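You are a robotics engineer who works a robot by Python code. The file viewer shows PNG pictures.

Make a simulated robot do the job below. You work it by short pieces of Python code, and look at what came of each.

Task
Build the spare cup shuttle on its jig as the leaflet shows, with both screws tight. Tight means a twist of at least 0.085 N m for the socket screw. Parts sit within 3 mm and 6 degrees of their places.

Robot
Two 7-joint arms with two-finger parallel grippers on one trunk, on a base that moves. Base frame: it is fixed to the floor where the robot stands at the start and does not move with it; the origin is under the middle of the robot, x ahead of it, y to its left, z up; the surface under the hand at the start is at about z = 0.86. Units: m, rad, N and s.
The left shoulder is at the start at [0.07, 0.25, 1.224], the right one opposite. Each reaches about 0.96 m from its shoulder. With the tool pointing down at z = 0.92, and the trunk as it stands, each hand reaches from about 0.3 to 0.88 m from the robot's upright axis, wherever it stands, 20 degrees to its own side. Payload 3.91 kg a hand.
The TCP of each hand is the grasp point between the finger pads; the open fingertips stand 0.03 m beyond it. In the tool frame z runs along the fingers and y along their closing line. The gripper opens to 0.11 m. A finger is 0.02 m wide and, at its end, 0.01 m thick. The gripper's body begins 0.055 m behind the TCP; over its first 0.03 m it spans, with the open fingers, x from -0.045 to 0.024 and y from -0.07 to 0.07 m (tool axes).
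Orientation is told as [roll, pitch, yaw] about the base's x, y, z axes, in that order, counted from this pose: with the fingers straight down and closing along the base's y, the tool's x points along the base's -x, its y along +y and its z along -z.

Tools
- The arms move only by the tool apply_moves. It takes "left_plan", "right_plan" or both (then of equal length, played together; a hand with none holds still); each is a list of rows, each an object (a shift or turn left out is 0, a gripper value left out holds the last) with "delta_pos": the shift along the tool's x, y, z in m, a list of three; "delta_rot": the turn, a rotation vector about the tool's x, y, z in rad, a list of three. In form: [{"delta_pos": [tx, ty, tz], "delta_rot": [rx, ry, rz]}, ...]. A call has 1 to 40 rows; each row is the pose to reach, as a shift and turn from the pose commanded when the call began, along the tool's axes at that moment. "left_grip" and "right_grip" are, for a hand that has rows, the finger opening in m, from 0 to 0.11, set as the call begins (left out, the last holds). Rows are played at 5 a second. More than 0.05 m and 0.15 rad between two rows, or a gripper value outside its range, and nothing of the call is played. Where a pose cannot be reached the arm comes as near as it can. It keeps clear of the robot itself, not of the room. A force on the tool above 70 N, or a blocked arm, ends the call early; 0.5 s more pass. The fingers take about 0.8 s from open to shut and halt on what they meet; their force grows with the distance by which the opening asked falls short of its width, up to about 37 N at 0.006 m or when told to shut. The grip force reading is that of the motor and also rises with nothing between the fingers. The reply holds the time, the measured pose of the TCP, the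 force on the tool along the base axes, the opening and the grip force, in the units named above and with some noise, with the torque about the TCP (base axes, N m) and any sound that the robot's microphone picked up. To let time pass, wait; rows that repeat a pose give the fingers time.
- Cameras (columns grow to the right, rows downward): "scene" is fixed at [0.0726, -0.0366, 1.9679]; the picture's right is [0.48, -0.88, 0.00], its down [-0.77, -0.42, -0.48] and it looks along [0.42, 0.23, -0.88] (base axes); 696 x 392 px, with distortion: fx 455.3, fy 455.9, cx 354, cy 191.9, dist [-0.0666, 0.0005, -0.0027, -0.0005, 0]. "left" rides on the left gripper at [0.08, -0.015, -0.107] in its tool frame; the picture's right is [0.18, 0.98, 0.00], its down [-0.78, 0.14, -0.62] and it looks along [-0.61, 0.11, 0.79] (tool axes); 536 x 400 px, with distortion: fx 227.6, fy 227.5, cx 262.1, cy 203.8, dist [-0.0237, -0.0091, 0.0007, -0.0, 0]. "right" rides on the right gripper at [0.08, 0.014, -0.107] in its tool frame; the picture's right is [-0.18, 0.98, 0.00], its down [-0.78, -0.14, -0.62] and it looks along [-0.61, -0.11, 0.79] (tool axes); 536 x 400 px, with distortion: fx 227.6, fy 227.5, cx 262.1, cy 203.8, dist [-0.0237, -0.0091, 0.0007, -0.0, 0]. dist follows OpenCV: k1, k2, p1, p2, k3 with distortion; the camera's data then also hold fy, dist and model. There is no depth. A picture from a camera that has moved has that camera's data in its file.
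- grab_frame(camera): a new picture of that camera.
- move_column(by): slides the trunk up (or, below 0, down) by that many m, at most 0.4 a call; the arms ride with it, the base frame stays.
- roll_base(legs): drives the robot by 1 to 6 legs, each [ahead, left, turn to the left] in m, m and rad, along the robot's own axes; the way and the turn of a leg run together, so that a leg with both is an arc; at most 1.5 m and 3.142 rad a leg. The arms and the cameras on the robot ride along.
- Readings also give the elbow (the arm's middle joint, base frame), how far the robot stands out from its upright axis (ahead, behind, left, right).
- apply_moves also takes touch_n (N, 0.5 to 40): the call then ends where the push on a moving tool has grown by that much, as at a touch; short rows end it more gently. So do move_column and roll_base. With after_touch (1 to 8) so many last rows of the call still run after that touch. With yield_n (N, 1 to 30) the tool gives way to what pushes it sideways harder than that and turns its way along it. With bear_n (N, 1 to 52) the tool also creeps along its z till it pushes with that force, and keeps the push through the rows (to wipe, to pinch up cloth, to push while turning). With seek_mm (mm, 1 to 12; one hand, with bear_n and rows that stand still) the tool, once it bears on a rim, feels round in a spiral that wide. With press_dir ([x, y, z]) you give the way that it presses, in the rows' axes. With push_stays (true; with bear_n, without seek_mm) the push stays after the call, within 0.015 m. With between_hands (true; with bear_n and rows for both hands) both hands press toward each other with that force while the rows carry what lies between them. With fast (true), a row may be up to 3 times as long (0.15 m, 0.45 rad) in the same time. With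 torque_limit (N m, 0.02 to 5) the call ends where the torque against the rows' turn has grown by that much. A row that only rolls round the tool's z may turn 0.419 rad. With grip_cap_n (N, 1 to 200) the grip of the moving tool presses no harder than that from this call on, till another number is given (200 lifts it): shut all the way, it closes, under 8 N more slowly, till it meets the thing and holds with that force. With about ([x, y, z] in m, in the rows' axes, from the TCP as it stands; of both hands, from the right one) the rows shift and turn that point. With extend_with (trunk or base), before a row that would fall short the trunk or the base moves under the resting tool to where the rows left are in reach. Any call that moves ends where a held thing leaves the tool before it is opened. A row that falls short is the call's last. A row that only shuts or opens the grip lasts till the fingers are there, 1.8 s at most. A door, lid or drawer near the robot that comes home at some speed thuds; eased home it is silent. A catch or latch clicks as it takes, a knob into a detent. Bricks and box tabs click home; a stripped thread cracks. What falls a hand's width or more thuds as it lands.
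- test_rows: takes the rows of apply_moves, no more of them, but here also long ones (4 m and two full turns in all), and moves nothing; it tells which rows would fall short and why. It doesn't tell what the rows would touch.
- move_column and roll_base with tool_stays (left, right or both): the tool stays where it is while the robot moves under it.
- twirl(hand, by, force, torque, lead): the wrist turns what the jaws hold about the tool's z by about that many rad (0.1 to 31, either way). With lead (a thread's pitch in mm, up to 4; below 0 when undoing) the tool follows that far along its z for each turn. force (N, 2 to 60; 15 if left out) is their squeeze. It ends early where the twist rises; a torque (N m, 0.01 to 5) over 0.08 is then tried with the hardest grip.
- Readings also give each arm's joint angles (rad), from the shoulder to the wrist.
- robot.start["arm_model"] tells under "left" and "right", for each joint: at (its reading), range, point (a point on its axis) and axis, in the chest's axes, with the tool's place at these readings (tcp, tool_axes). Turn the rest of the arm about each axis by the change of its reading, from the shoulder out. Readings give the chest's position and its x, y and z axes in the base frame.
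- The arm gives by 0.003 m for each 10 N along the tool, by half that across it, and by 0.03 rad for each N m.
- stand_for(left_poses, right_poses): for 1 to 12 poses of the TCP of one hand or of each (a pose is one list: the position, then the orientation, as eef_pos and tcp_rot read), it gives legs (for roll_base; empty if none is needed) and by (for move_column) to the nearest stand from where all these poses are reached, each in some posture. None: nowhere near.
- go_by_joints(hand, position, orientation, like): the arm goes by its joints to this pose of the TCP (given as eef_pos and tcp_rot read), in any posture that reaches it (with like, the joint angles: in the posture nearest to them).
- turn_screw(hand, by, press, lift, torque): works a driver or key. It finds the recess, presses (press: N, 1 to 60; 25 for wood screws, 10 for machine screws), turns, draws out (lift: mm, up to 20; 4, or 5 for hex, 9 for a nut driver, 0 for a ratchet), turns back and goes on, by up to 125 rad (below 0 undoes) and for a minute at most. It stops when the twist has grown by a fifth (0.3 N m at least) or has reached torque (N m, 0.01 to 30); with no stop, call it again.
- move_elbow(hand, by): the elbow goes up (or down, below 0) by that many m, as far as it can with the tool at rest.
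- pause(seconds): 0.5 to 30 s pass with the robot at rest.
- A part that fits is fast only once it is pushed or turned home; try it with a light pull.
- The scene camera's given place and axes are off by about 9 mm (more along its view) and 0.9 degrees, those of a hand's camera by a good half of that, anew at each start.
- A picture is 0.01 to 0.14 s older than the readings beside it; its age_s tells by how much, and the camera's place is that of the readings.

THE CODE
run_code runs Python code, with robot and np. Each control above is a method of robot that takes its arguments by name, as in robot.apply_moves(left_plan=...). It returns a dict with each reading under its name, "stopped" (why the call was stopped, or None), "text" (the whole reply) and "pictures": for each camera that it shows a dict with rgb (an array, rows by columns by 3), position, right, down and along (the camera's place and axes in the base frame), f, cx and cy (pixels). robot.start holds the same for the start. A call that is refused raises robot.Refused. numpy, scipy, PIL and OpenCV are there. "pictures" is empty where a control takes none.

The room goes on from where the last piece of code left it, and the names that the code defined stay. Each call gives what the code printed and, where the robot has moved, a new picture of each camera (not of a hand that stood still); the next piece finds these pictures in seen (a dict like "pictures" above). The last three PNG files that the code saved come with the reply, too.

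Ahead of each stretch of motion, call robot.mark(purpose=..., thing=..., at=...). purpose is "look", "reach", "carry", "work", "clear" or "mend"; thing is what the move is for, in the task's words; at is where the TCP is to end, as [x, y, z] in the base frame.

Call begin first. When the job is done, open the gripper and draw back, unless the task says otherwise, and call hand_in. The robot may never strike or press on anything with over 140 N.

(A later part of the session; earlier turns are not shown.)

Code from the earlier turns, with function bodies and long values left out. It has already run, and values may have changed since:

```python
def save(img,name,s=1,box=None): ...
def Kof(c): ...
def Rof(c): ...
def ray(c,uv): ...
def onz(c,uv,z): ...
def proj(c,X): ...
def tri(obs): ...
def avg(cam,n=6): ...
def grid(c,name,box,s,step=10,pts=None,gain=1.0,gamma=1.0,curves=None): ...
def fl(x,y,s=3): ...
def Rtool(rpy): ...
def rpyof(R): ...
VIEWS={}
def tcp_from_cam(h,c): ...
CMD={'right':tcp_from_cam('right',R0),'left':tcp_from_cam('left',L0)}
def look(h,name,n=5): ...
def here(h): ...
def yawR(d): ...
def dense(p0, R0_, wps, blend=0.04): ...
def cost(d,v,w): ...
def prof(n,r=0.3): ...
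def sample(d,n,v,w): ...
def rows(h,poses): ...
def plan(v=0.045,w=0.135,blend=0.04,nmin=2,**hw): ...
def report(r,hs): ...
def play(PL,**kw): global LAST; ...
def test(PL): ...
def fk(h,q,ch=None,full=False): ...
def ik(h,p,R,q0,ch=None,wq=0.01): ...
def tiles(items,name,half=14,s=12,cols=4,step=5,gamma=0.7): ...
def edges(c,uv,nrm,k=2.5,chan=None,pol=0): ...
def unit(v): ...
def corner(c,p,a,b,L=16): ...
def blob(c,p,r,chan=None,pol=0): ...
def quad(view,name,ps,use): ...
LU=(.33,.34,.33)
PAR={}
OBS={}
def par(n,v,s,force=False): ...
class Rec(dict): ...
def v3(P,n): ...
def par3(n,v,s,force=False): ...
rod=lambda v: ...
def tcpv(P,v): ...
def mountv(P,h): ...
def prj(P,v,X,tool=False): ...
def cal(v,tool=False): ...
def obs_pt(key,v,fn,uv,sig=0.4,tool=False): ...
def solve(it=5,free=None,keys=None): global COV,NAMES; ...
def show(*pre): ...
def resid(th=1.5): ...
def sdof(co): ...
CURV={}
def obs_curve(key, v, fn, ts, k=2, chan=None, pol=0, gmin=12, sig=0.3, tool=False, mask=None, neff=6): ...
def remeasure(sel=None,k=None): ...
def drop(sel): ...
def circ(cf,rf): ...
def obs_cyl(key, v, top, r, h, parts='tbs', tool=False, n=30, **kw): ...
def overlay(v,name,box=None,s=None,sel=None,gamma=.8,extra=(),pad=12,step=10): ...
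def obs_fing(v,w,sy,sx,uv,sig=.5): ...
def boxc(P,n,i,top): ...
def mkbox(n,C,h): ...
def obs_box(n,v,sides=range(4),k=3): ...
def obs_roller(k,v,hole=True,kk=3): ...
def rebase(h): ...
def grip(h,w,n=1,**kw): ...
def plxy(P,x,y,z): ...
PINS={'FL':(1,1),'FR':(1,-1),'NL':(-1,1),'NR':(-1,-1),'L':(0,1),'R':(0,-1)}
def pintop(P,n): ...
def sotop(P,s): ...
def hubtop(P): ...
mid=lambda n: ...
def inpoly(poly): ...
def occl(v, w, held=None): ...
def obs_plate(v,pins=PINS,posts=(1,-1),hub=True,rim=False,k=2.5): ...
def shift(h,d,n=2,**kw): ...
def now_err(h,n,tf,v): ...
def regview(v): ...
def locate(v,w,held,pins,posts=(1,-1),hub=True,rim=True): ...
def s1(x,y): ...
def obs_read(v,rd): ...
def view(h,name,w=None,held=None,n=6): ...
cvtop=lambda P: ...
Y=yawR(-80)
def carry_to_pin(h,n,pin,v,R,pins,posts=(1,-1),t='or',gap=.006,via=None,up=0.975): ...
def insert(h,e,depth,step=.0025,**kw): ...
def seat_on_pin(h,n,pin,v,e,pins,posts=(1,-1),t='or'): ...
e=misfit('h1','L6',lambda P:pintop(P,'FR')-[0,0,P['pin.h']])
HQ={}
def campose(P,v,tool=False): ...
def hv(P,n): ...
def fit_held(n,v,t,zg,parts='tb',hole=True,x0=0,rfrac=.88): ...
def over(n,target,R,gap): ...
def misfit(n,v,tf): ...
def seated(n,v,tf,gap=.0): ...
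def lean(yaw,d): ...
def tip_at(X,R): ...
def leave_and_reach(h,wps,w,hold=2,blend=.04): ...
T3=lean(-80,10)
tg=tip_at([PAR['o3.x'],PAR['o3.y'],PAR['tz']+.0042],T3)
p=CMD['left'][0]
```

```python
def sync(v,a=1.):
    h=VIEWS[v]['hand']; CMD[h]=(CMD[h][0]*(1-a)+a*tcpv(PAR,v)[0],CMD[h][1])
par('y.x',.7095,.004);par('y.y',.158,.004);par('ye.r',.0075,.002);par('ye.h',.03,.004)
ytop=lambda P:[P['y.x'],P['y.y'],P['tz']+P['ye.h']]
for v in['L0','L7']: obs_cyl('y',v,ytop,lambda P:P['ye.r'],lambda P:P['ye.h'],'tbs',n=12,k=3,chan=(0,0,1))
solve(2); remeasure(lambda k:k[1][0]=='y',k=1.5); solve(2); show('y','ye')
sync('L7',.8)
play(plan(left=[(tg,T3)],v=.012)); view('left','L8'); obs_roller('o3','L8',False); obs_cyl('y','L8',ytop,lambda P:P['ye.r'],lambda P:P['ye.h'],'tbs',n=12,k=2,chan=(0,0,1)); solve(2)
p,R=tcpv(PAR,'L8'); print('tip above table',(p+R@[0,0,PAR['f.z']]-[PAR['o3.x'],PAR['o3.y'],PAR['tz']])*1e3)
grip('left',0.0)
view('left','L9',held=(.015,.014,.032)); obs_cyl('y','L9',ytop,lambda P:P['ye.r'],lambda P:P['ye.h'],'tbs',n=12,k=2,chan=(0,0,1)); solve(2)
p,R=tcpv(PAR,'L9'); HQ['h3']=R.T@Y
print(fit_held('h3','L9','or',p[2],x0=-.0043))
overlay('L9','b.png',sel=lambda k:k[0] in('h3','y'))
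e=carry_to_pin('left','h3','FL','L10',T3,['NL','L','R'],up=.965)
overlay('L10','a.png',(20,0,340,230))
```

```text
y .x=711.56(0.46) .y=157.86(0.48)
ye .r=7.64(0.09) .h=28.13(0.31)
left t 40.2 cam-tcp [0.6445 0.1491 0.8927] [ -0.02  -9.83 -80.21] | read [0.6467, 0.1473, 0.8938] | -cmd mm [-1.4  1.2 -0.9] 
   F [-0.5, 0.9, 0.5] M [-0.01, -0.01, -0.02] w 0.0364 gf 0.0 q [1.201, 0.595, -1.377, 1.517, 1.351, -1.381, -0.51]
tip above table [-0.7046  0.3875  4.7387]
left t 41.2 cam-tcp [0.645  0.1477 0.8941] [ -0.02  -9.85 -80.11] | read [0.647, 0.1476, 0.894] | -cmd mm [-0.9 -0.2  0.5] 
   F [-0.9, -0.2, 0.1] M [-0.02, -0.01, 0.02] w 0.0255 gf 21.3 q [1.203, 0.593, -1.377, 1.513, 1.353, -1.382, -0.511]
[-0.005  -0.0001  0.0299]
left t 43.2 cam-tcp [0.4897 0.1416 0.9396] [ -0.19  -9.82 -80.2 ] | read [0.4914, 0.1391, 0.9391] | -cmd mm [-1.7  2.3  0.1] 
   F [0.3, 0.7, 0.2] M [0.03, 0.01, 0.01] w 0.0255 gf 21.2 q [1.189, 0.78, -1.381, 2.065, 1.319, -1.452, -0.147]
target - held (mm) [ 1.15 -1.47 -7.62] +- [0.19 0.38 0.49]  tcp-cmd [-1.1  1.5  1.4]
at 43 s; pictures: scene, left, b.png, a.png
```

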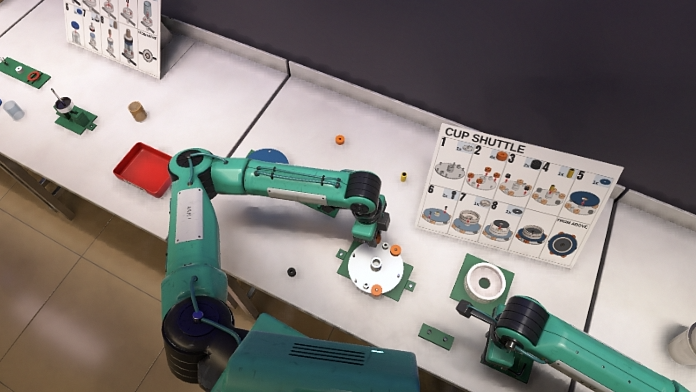

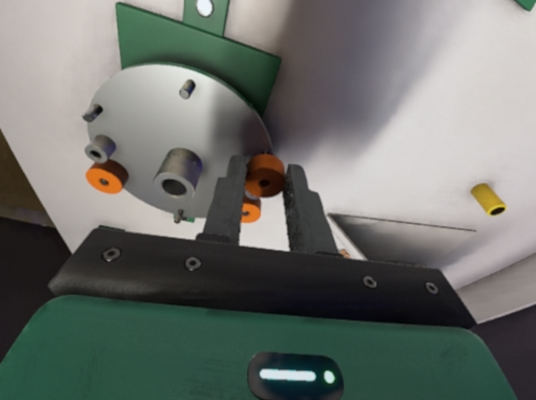

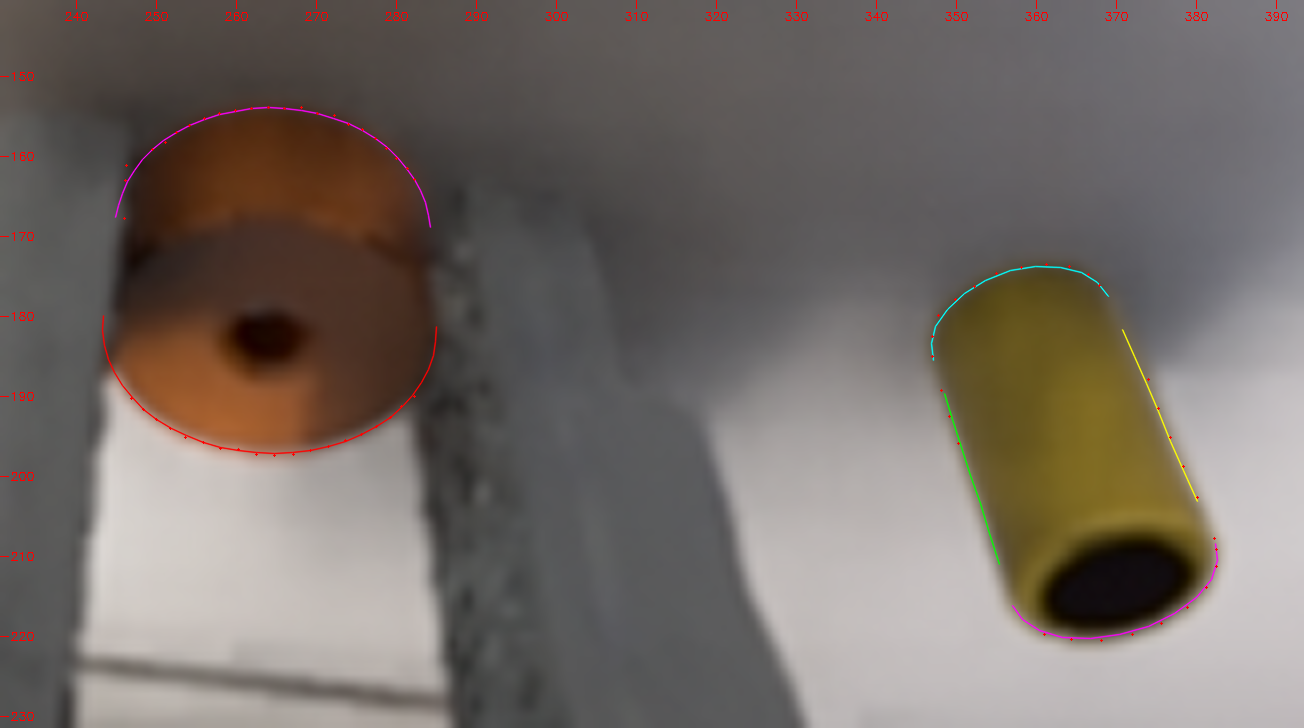

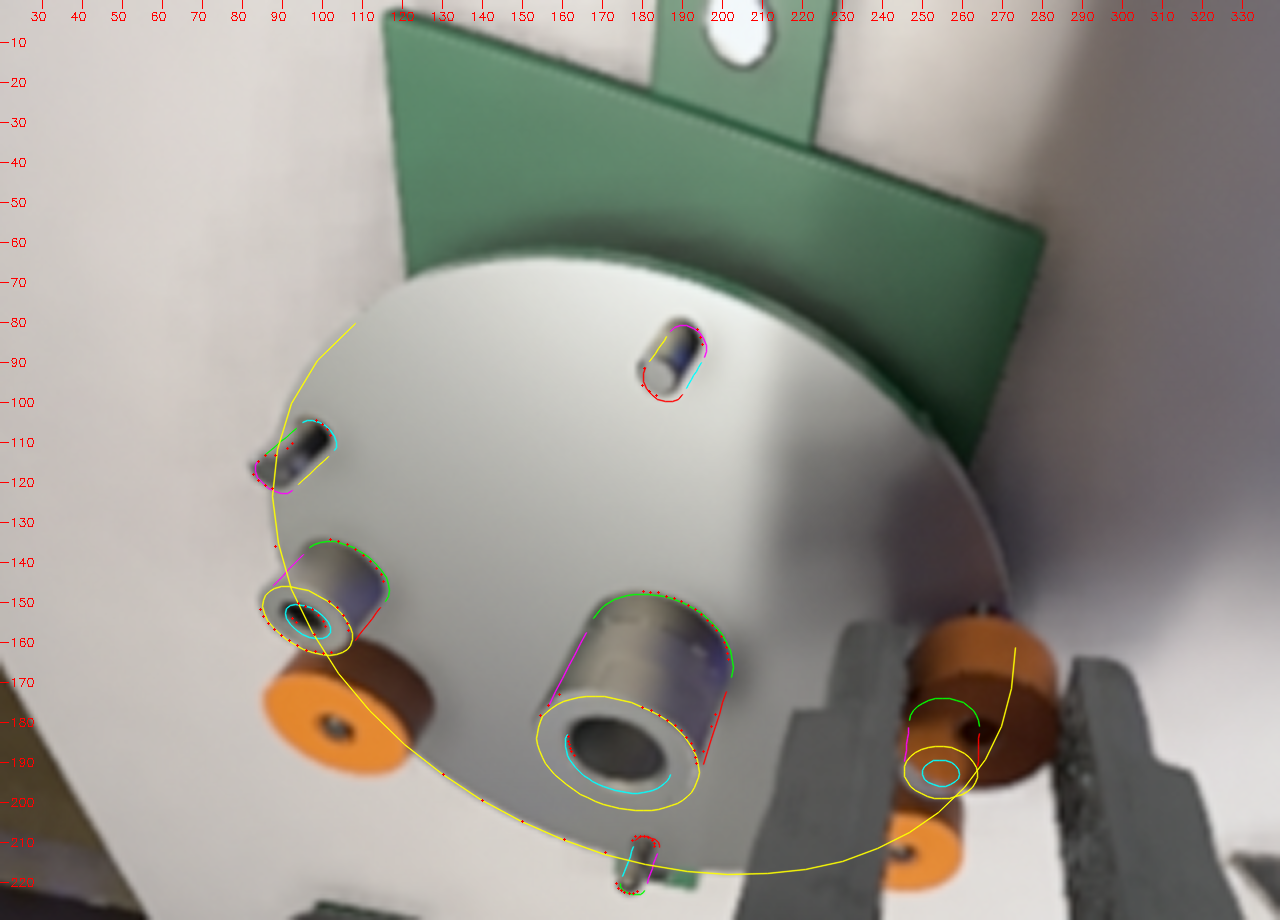

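```python
PLACED={'NR':'or','FR':'or'}
def obs_plate(v,pins=PINS,posts=(1,-1),hub=True,rim=False,k=2.5):
    G=.45 if VIEWS[v]['hand']=='left' else .8
    for n in pins: obs_cyl('pin'+n,v,lambda P,n=n:pintop(P,n),lambda P:P['pin.r'],lambda P:P['pin.h'],'tbs',n=10,k=k,chan=LU,gmin=20*G,neff=2)
    for s in posts:
        obs_cyl(('so',s),v,lambda P,s=s:sotop(P,s),lambda P:P['so.r'],lambda P:P['so.h'],'Tbs',n=16,k=k,chan=LU,gmin=15*G,neff=4)
        obs_cyl(('soi',s),v,lambda P,s=s:sotop(P,s),lambda P:P['so.ri'],lambda P:0,'T',n=10,k=min(k,2),chan=LU,gmin=25*G,neff=1.5)
    if hub:
        obs_cyl('hub',v,hubtop,lambda P:P['hub.r'],lambda P:P['hub.h'],'Tbs',k=k,chan=LU,gmin=15*G)
        obs_cyl('hubi',v,hubtop,lambda P:P['hub.ri'],lambda P:0,'t',k=k,chan=LU,gmin=20*G,neff=2)
    if rim: obs_cyl('plrim',v,lambda P:plxy(P,0,0,0),lambda P:P['pl.r'],lambda P:0,'t',k=k,chan=LU,gmin=20*G)
    for n,t in PLACED.items():
        par('on'+n+'.x',0,.0002); par('on'+n+'.y',0,.0002)
        obs_cyl('on'+n,v,lambda P,n=n,t=t:pintop(P,n)+[P['on'+n+'.x'],P['on'+n+'.y'],P[t+'.h']-P['pin.h']],lambda P,t=t:P[t+'.r'],lambda P,t=t:P[t+'.h'],'tb',k=k,gmin=15,neff=4)
drop(lambda k:isinstance(k[1],str) and k[1].startswith('i_') and k[0]=='R4')
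locate('L10',.0255,(.015,.014,.032),['NL','L','R'],posts=(-1,))
e=misfit('h3','L10',lambda P:pintop(P,'FL')); show('pin','pl','L10','h3')
overlay('L10','a.png',(70,60,300,240),extra=[prj(PAR,'L10',circ(lambda P:pintop(P,'FL')-[0,0,P['pin.h']],lambda P:P['pin.r'])(PAR,np.linspace(0,6.3,20)))]+[prj(PAR,'L10',CURV[('L9',('h3',a))]['fn'](PAR,CURV[('L9',('h3',a))]['ts']),'h3') for a in 'tb'])
```

```text
target - held (mm) [ 0.35 -0.75 -7.08] +- [0.18 0.34 0.44]  tcp-cmd [-0.4  0.9  1.1]
pin .a=57.54(0.13) .b=27.91(0.06) .c=60.73(0.15) .h=13.20(0.10) .r=2.86(0.02)
pl .x=435.93(0.20) .y=103.84(0.40) .z=889.32(1.39) .a=46.19(0.76) .r=69.03(0.15)
L10 .t.x=1.33(0.22) .t.y=-1.38(0.30) .t.z=0.96(0.26) .r.x=0.25(1.06) .r.y=0.41(1.01) .r.z=-0.80(0.86)
h3 .x=-5.20(0.52) .y=-0.07(0.16) .z=30.97(1.37)
at 43 s; pictures: a.png
```

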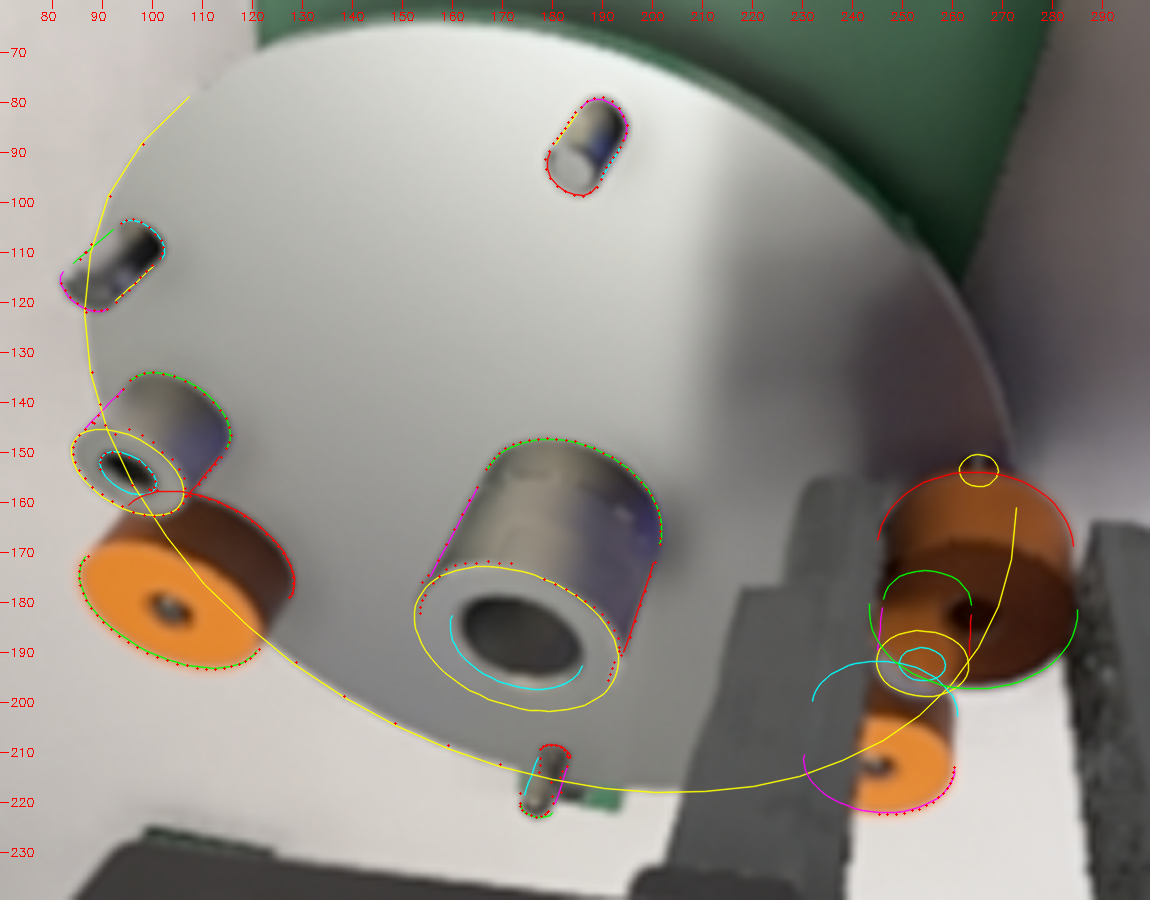

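```python
def seat_on_pin(h,n,pin,v,e,pins,posts=(1,-1),t='or'):
    r=insert(h,e,PAR['pin.h']-.0002,touch_n=10)
    view(h,v); locate(v,LAST[h+'_grip_width'],(PAR[t+'.r']+.002,.014,.032),pins,posts)
    e=misfit(n,v,lambda P:pintop(P,pin)-[0,0,P['pin.h']]); grid(VIEWS[v],'a.png',(200,110,330,220),7,gamma=.6); return e
e=seat_on_pin('left','h3','FL','L11',e*[.7,.8,1],['L','NL','R'],posts=(-1,))
```

```text
left t 45.3 cam-tcp [0.4905 0.1381 0.9211] [ -0.14  -9.95 -80.12] | read [0.4918, 0.1383, 0.9215] | -cmd mm [-1.2 -0.6  1.8] 
   F [1.0, 1.2, 5.8] M [-0.01, -0.03, 0.0] w 0.0255 gf 21.2 q [1.159, 0.773, -1.396, 2.049, 1.283, -1.426, -0.155]
target - held (mm) [ 0.15  0.13 -0.77] +- [0.17 0.33 0.41]  tcp-cmd [-0.6  0.6  2.1]
at 45 s; pictures: scene, left, a.png
```

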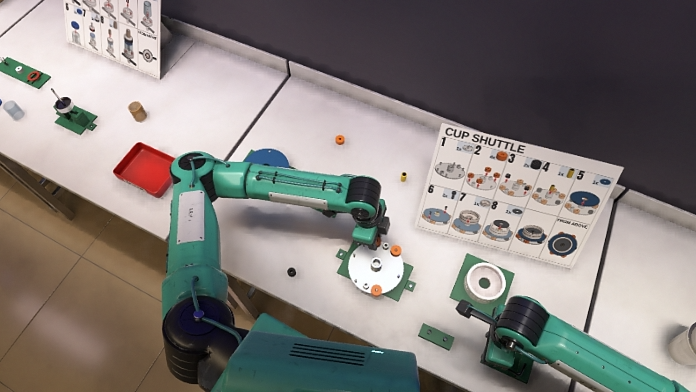

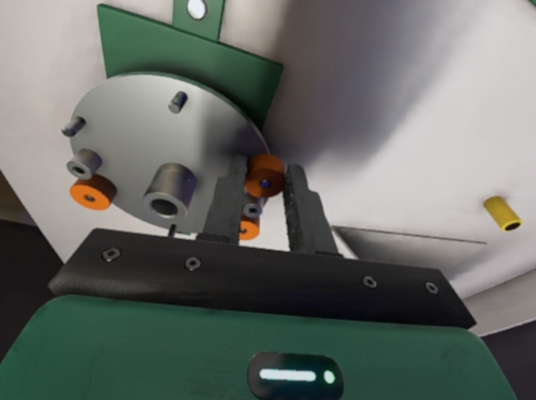

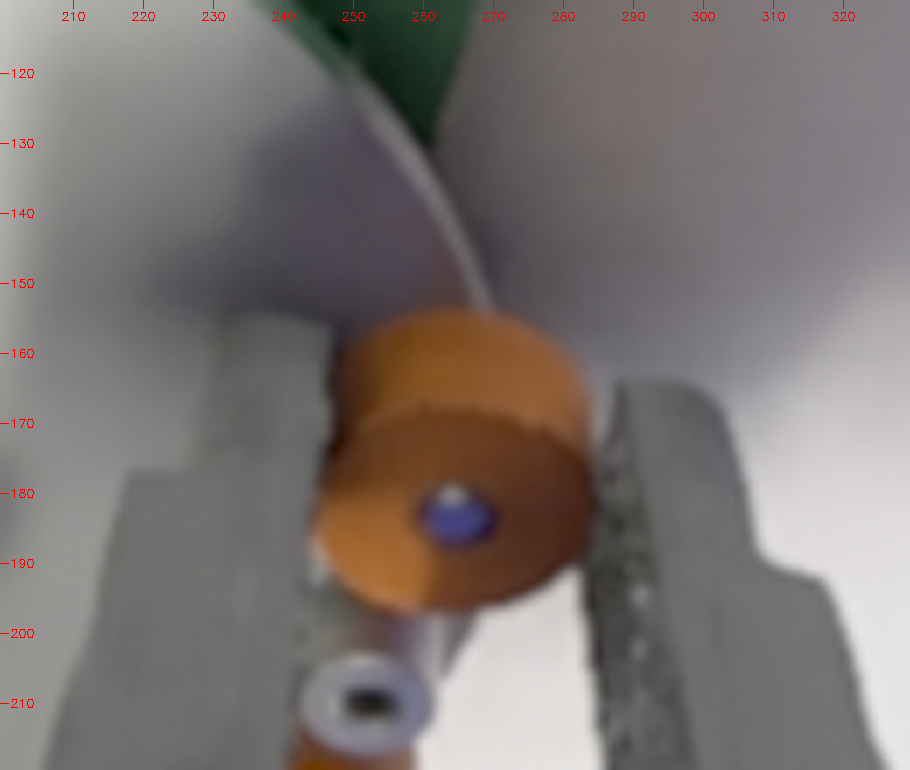

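```python
seated('h3','L11',lambda P:pintop(P,'FL')-[0,0,P['pin.h']],.0003); PLACED['FL']='or'; solve(2); show('tz','f','o2','left')
def reach_roller(k,R,v,w,dz=.004,via=None,R0_=None,up=.975):
    t='or' if k[0]=='o' else 'bk'
    tg=tip_at([PAR[k+'.x'],PAR[k+'.y'],PAR['tz']+dz],R); p=CMD['left'][0]; d=unit((tg-p)*[1,1,0])
    robot.mark(purpose='reach',thing='orange roller' if t=='or' else 'black roller',at=tg.tolist())
    if leave_and_reach('left',[([p[0],p[1],up+.005],CMD['left'][1])]+(via or [])+[([tg[0]-d[0]*.006,tg[1]-d[1]*.006,up-.01],R),(tg+[0,0,.018],R)],w,blend=.04) is None: return
    view('left',v); obs_roller(k,v,False); obs_box('lm',v); solve(2); remeasure(lambda a:a[0]==v,k=1.5); solve(2)
    print('tcp-cmd',(tcpv(PAR,v)[0]-CMD['left'][0])*1e3); show(k); overlay(v,'c.png',sel=lambda a:a[0]==k,s=8); return True
def take_roller(k,R,v0,v,n,dz=.004):
    t='or' if k[0]=='o' else 'bk'; sync(v0,.7)
    tg=tip_at([PAR[k+'.x'],PAR[k+'.y'],PAR['tz']+dz],R)
    play(plan(left=[(tg,R)],v=.012)); r=grip('left',0.0)
    view('left',v,held=(.015,.014,.032)); obs_box('lm',v); solve(2)
    p,Rv=tcpv(PAR,v); print(fit_held(n,v,t,p[2])); overlay(v,'b.png',sel=lambda a:a[0]==n,s=8,gamma=.5)
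    return abs(r['left_grip_width']-2*PAR[t+'.r']+.001)<.002
if reach_roller('o2',Y,'L12',.037) and take_roller('o2',Y,'L12','L13','h2'):
    e=carry_to_pin('left','h2','NL','L14',Y,['L','R'],posts=(1,))
    overlay('L14','a.png',(200,40,480,250))
```

```text
tz =862.78(1.33)
f .z=26.17(1.49) .hw=9.60(0.12) .dy=0.49(0.23) .x=0.99(0.52)
o2 .x=741.15(0.47) .y=379.69(0.63)
left .t.x=-4.69(0.41) .t.y=-1.55(0.14) .t.z=2.53(1.35) .r.x=-3.02(0.62) .r.y=1.20(0.84) .r.z=-1.66(0.73) .bias=23.54(21.22) .rb.x=1.04(0.25) .rb.y=-0.99(0.25) .rb.z=-0.12(0.24)
left t 49.7 cam-tcp [0.7422 0.3813 0.9103] [ -0.19  -0.04 -80.02] | read [0.7423, 0.3799, 0.911] | -cmd mm [ 1.   1.6 -0.6] 
   F [-0.2, -0.2, 0.2] M [0.01, 0.01, 0.01] w 0.0373 gf 0.1 q [1.3, 0.674, -1.372, 1.025, 1.379, -1.482, -1.058]
tcp-cmd [ 0.2891  1.6776 -0.1734]
o2 .x=741.00(0.35) .y=379.63(0.51)
left t 51.2 cam-tcp [0.7395 0.3785 0.8935] [ -0.19  -0.12 -80.09] | read [0.7413, 0.3784, 0.8932] | -cmd mm [-1.5 -1.1  0.7] 
   F [1.5, 0.0, 0.7] M [0.01, 0.01, 0.01] w 0.0373 gf 0.1 q [1.276, 0.665, -1.37, 1.014, 1.37, -1.459, -1.059]
left t 52.2 cam-tcp [0.7391 0.3785 0.8933] [ -0.12  -0.04 -80.05] | read [0.7409, 0.3784, 0.8929] | -cmd mm [-1.9 -1.1  0.5] 
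   F [-0.8, -0.3, 0.5] M [-0.02, 0.02, 0.02] w 0.0259 gf 20.8 q [1.274, 0.667, -1.372, 1.016, 1.367, -1.457, -1.058]
[ 0.0008 -0.      0.0305]
left t 56.7 cam-tcp [0.377  0.1257 0.9389] [ -0.06  -0.06 -80.06] | read [0.3776, 0.1263, 0.9392] | -cmd mm [-0.3 -2.5 -0.6] 
   F [0.8, 0.0, 0.3] M [-0.03, 0.02, 0.04] w 0.0259 gf 20.5 q [1.18, 0.712, -1.468, 2.334, 1.248, -1.658, 0.197]
target - held (mm) [ 0.4  0.7 -6. ] +- [0.21 0.27 0.45]  tcp-cmd [-0.3 -0.8  0. ]
at 57 s; pictures: scene, left, c.png, b.png, a.png
```

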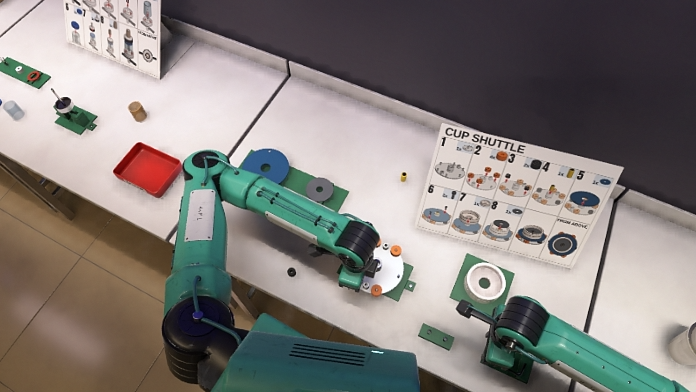

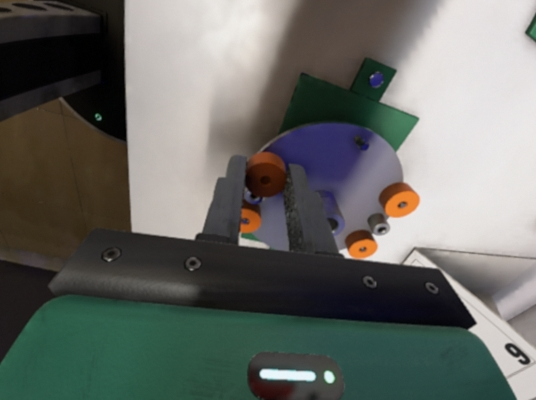

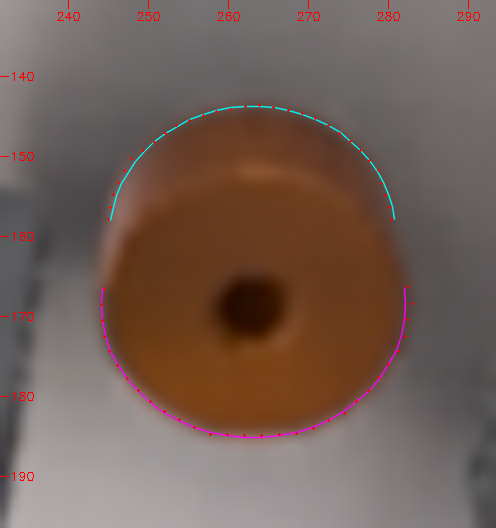

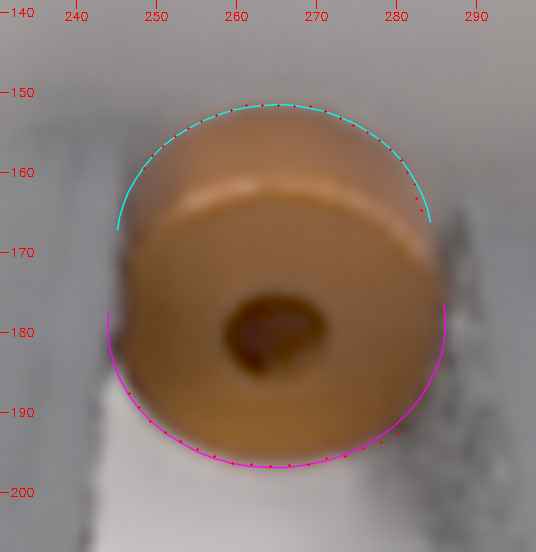

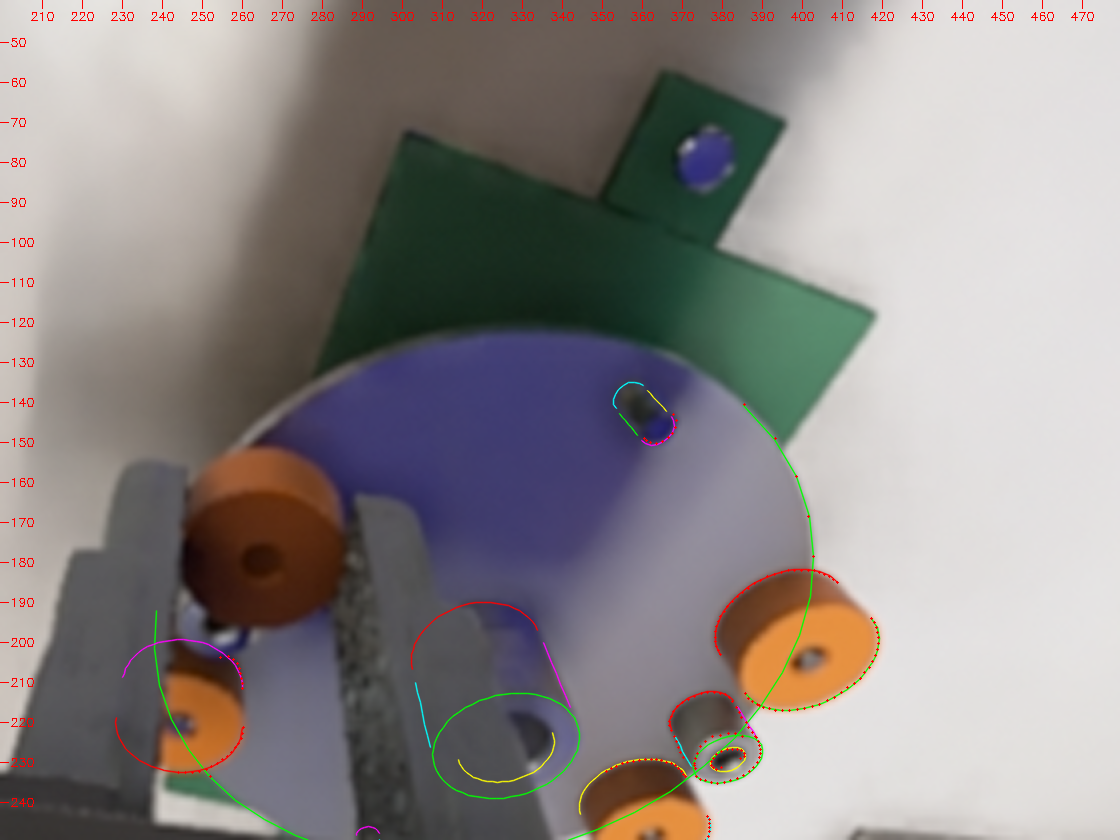

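```python
e=seat_on_pin('left','h2','NL','L15',e*[.7,.8,1]+[0,0,.0005],['L'],posts=(1,))
```

```text
left t 59.0 cam-tcp [0.377  0.1282 0.9206] [ -0.14  -0.04 -79.98] | read [0.3782, 0.1268, 0.9215] | -cmd mm [-0.6 -0.5 -0.4] 
   F [-0.8, 0.9, -0.3] M [0.04, 0.0, 0.0] w 0.0259 gf 19.9 q [1.15, 0.717, -1.492, 2.318, 1.201, -1.635, 0.18]
target - held (mm) [-0.05 -0.37 -1.35] +- [0.2  0.25 0.44]  tcp-cmd [-0.2 -0.3  0.6]
at 59 s; pictures: scene, left, a.png
```

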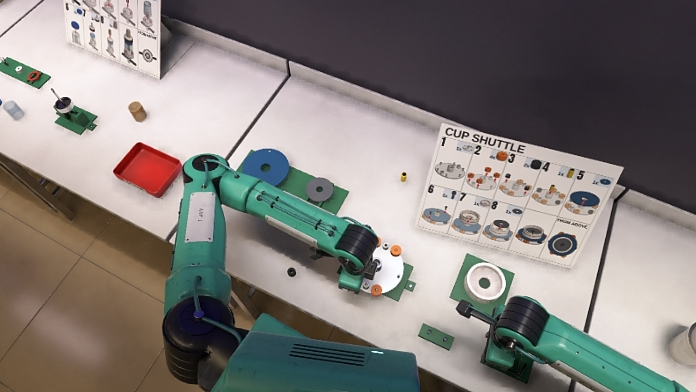

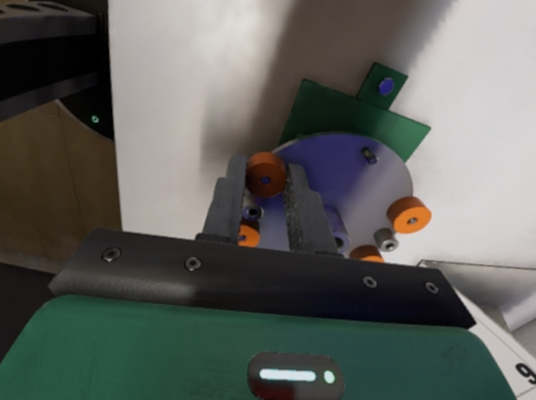

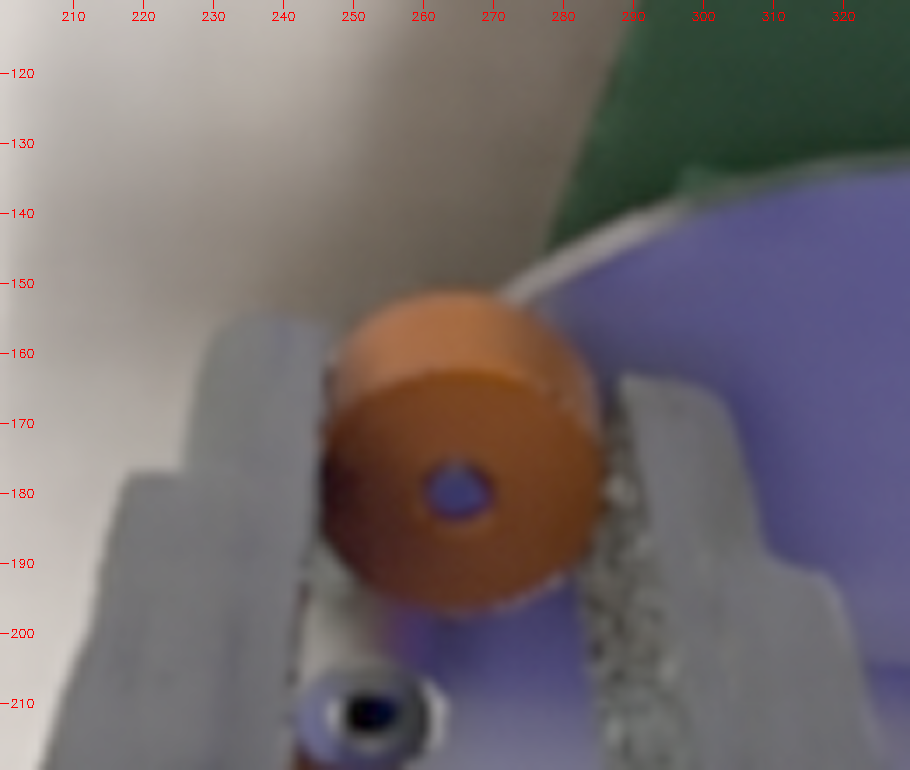

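```python
seated('h2','L15',lambda P:pintop(P,'NL')-[0,0,P['pin.h']],.001); PLACED['NL']='or'; solve(1)
ok=reach_roller('k2',Y,'L16',.035,dz=.0035)
show('bk'); grid(L16,'a.png',(230,135,300,200),12,gamma=.45)
```

```text
left hand would fall short: row 8 (row 8: joint 4 at its end (1 is at the shoulder); short by 0.042 m and 0.0 rad; another posture of the arm reaches the last pose; with extend_with the robot looks for a place from which the rows are in reach)
bk .h=12.11(0.75) .r=10.12(0.12)
Traceback (most recent call last):
  File "code34", line 4, in <module>
    show('bk'); grid(L16,'a.png',(230,135,300,200),12,gamma=.45)
                     ^^^
NameError: name 'L16' is not defined
at 59 s; pictures: scene
```

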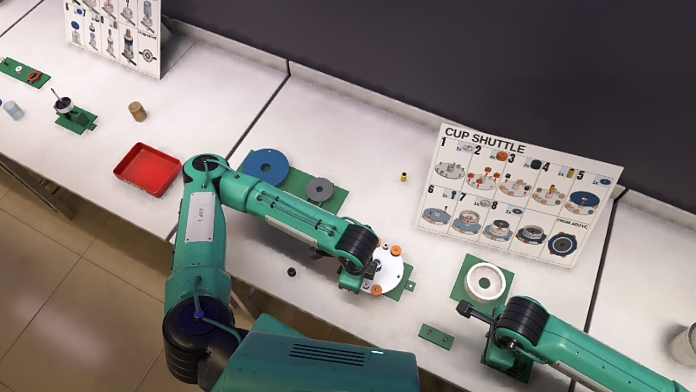

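```python
def take_roller(k,R,v0,v,n,dz=.004,yaw=None):
    t='or' if k[0]=='o' else 'bk'; sync(v0,.5)
    tg=tip_at([PAR[k+'.x'],PAR[k+'.y'],PAR['tz']+dz],R)
    play(plan(left=[(tg,R)],v=.012)); r=grip('left',0.0)
    view('left',v,held=(.015,.014,.032)); obs_box('lm',v); obs_plate(v,pins=[],posts=(),hub=False,k=2); solve(2)
    p,Rv=tcpv(PAR,v); x0=0
    if yaw is not None: HQ[n]=Rv.T@yawR(yaw); x0=(HQ[n].T@[0,0,PAR['f.z']])[0]
    print(fit_held(n,v,t,p[2],x0=x0)); overlay(v,'b.png',sel=lambda a:a[0]==n,s=10,gamma=.5)
    return abs(r['left_grip_width']-2*PAR[t+'.r']+.001)<.002
TK=lean(-110,10)
ok=reach_roller('k2',TK,'L16',.035,dz=.0042,up=.96,via=[([.37,.19,.965],lean(-95,7))])
if ok: show('bk'); grid(L16,'a.png',(230,135,300,200),12,gamma=.45)
```

```text
left t 62.6 cam-tcp [0.3281 0.287  0.9084] [  -0.07  -10.22 -110.13] | read [0.3287, 0.2861, 0.9095] | -cmd mm [-0.8 -2.4 -2. ] 
   F [0.4, -0.9, 0.5] M [0.01, 0.0, -0.03] w 0.035 gf 0.0 q [1.007, 1.351, -1.436, 2.44, 1.304, -1.276, -0.836]
tcp-cmd [-0.742  -2.5437 -1.5478]
k2 .x=327.13(0.28) .y=285.46(0.43)
bk .h=12.94(0.38) .r=10.12(0.09)
at 63 s; pictures: scene, left, c.png, a.png
```

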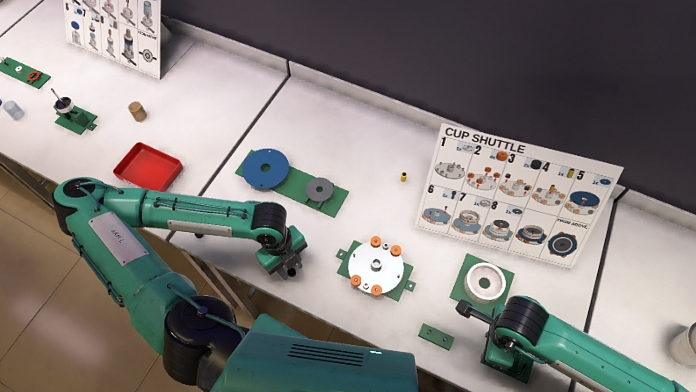

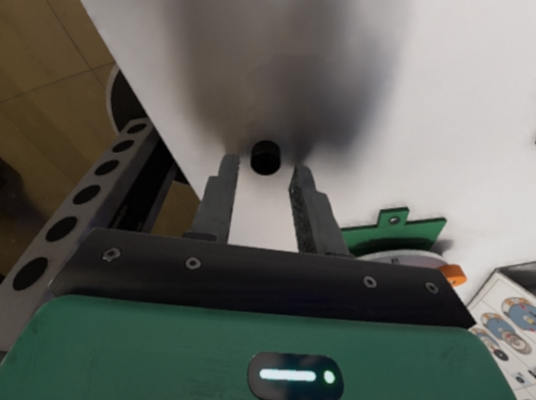

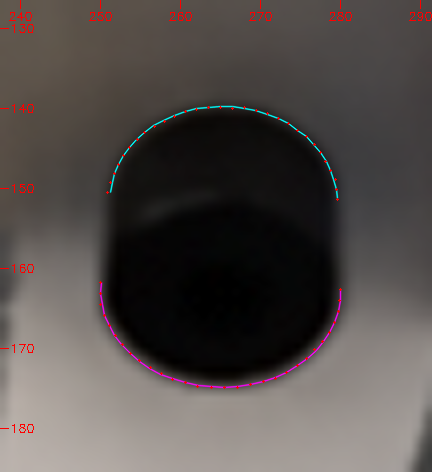

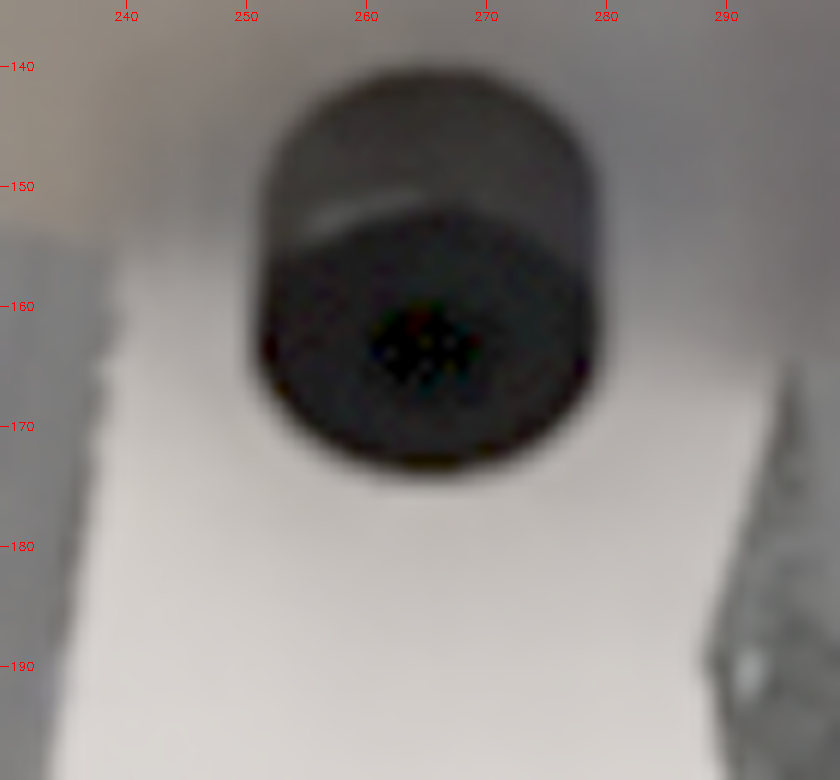

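```python
if take_roller('k2',TK,'L16','L17','g2',dz=.0042,yaw=-110):
    e=carry_to_pin('left','g2','R','L18',lean(-85,10),['L'],t='bk',up=.966)
    overlay('L18','a.png',(120,0,440,230))
```

```text
left t 63.6 cam-tcp [0.3295 0.29   0.8919] [   0.02  -10.2  -110.13] | read [0.3278, 0.2884, 0.8927] | -cmd mm [ 0.8  0.2 -0.4] 
   F [0.3, 0.2, 0.7] M [0.01, 0.04, -0.01] w 0.035 gf 0.1 q [0.977, 1.346, -1.454, 2.419, 1.265, -1.246, -0.845]
left t 64.6 cam-tcp [0.3295 0.29   0.892 ] [   0.08  -10.1  -110.14] | read [0.3278, 0.2884, 0.8927] | -cmd mm [ 0.8  0.2 -0.4] 
   F [0.8, -0.2, 0.5] M [-0.04, -0.03, -0.04] w 0.02 gf 22.4 q [0.977, 1.346, -1.454, 2.421, 1.264, -1.248, -0.843]
[-0.0033 -0.      0.0305]
left t 68.0 cam-tcp [0.4377 0.0459 0.9412] [ -0.08  -9.86 -85.15] | read [0.4379, 0.046, 0.9405] | -cmd mm [-0.5 -0.5  2.4] 
   F [-0.9, -0.5, 0.9] M [0.0, -0.01, -0.03] w 0.02 gf 22.1 q [1.192, 0.562, -1.433, 2.122, 1.255, -1.504, 0.037]
target - held (mm) [ 0.43 -0.08 -7.88] +- [0.15 0.41 0.53]  tcp-cmd [-0.4  0.1  2. ]
at 68 s; pictures: scene, left, b.png, a.png
```

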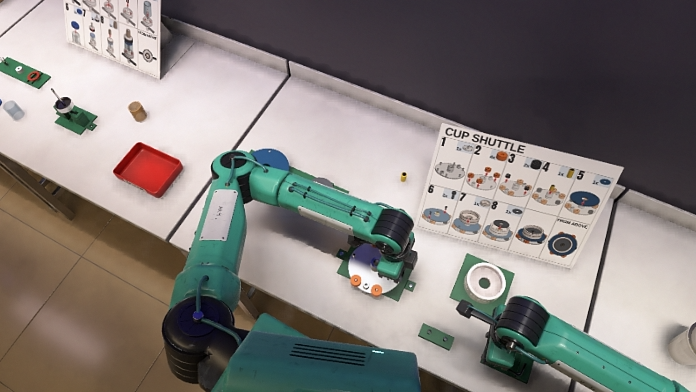

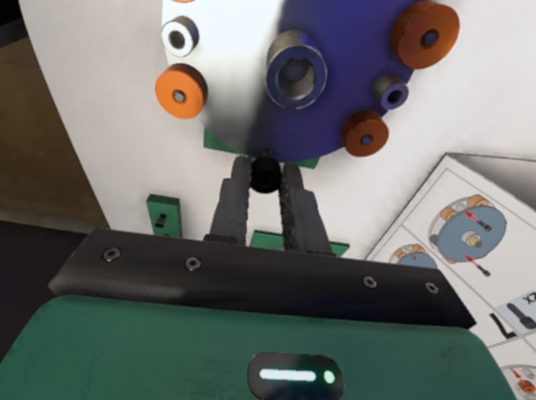

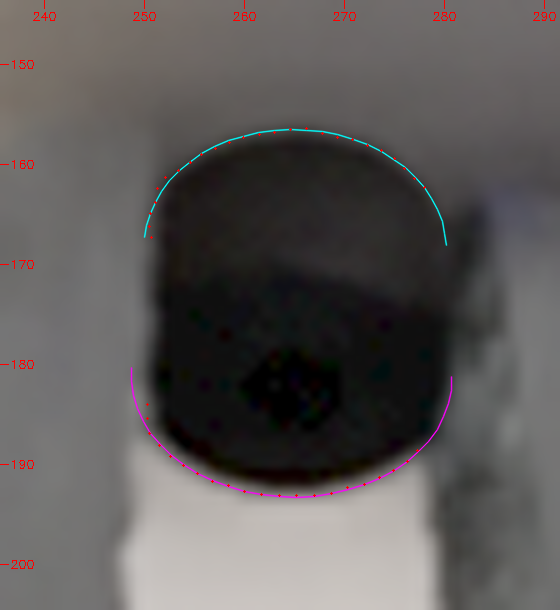

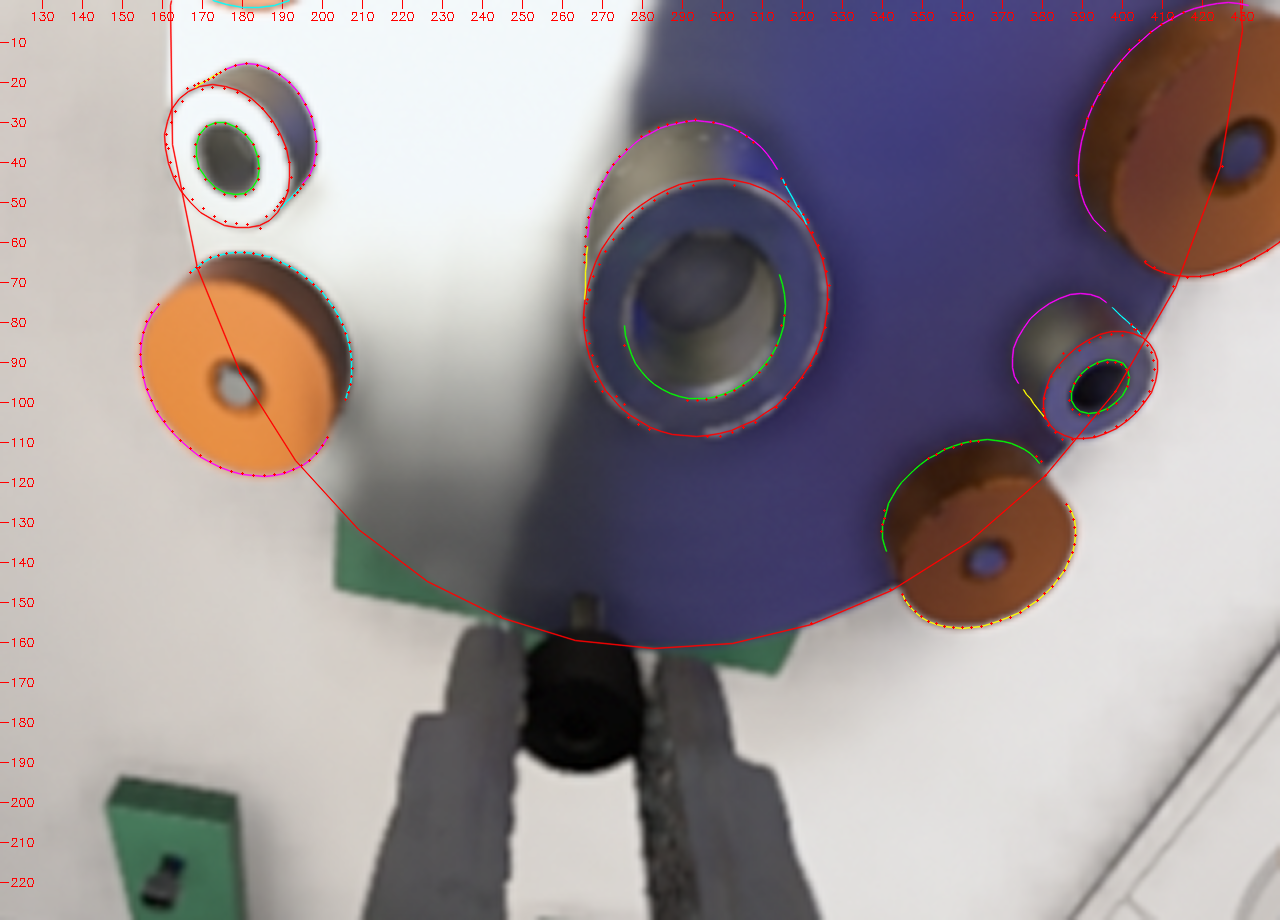

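```python
e=seat_on_pin('left','g2','R','L19',e*[.7,.8,1]+[0,0,.0002],[],t='bk')
```

```text
STOPPED: stopped in row 7 (left hand): the force on the tool changed by as much as was asked; the commanded pose now lies on the row's line, as far along as the tool got
left t 69.9 cam-tcp [0.4395 0.0481 0.9328] [ -0.32  -9.94 -85.18] | read [0.4396, 0.0468, 0.9324] | -cmd mm [ 1.   1.8 14.6] 
   F [-1.0, 0.5, 2.2] M [-0.03, 0.03, 0.01] w 0.02 gf 22.3 q [1.18, 0.562, -1.44, 2.114, 1.241, -1.494, 0.026]
target - held (mm) [ -0.56  -0.21 -13.25] +- [0.15 0.41 0.52]  tcp-cmd [ 0.4  0.6 14.8]
at 70 s; pictures: scene, left, a.png
```

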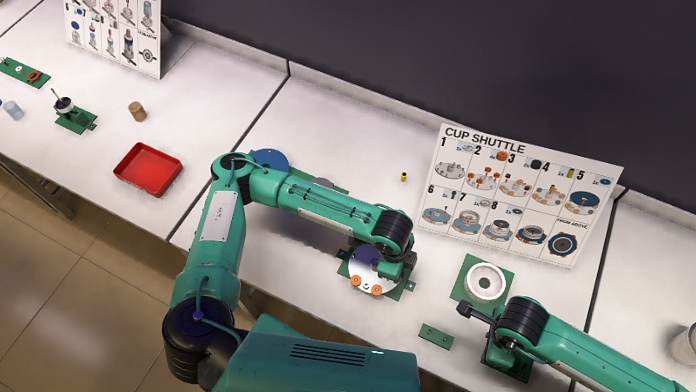

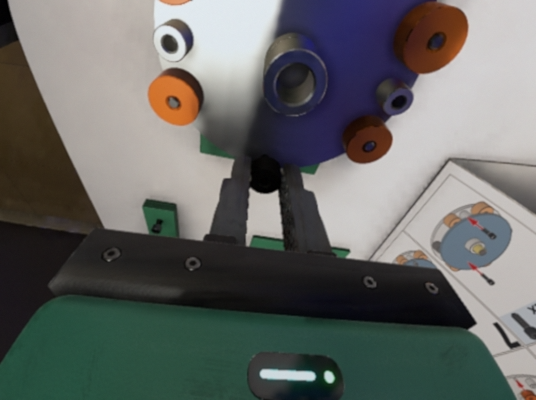

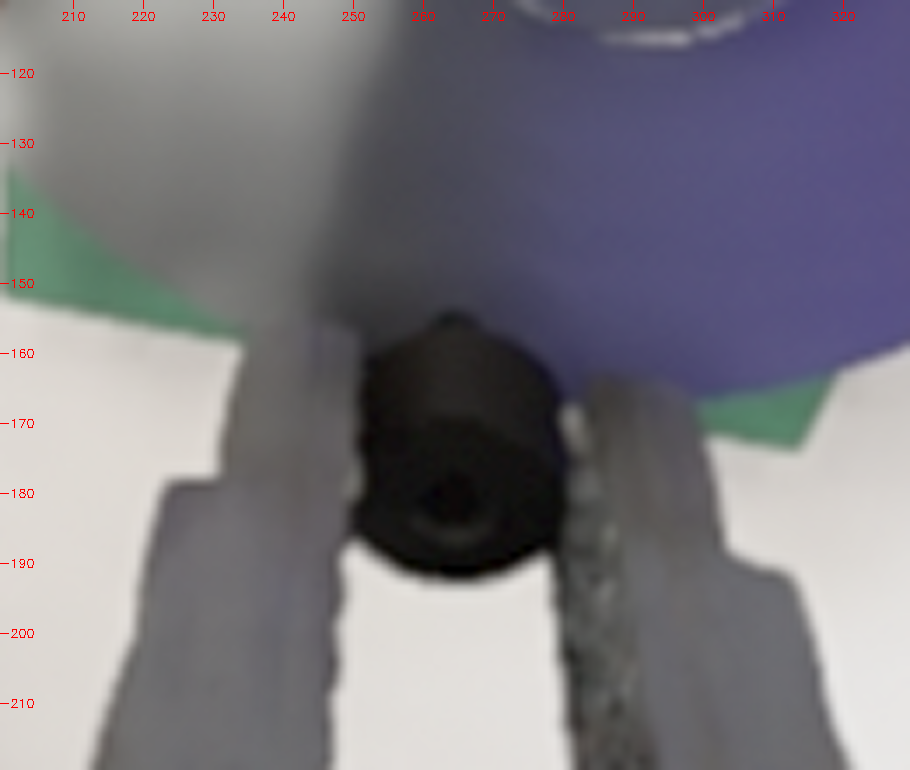

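```python
def retry(h,n,pin,v0,v,e,pins,posts=(1,-1),t='or',k=1.3):
    sync(v0); p,R=CMD[h]; p=p+[e[0]*k,e[1]*k,0]; dz=-e[2]-.0003
    r=play({h:[(p+[0,0,.0008],R)]*2+[(p-[0,0,dz*(i+1)/7],R) for i in range(7)]},touch_n=10)
    view(h,v); locate(v,LAST[h+'_grip_width'],(PAR[t+'.r']+.002,.014,.032),pins,posts)
    e=misfit(n,v,lambda P:pintop(P,pin)-[0,0,P['pin.h']]); grid(VIEWS[v],'a.png',(200,110,330,220),7,gamma=.6); return e
e=retry('left','g2','R','L19','L20',e,[],t='bk')
```

```text
heard snap
left t 72.0 cam-tcp [0.4381 0.0472 0.9196] [  0.01  -9.9  -85.23] | read [0.4384, 0.045, 0.9201] | -cmd mm [-0.2  0.5 -0.5] 
   F [0.4, 0.7, 4.4] M [0.0, -0.06, 0.0] w 0.02 gf 22.4 q [1.161, 0.562, -1.454, 2.108, 1.211, -1.478, 0.023]
target - held (mm) [ 0.24  0.04 -0.39] +- [0.15 0.41 0.52]  tcp-cmd [-0.2  0.   0.1]
at 72 s; pictures: scene, left, a.png
```

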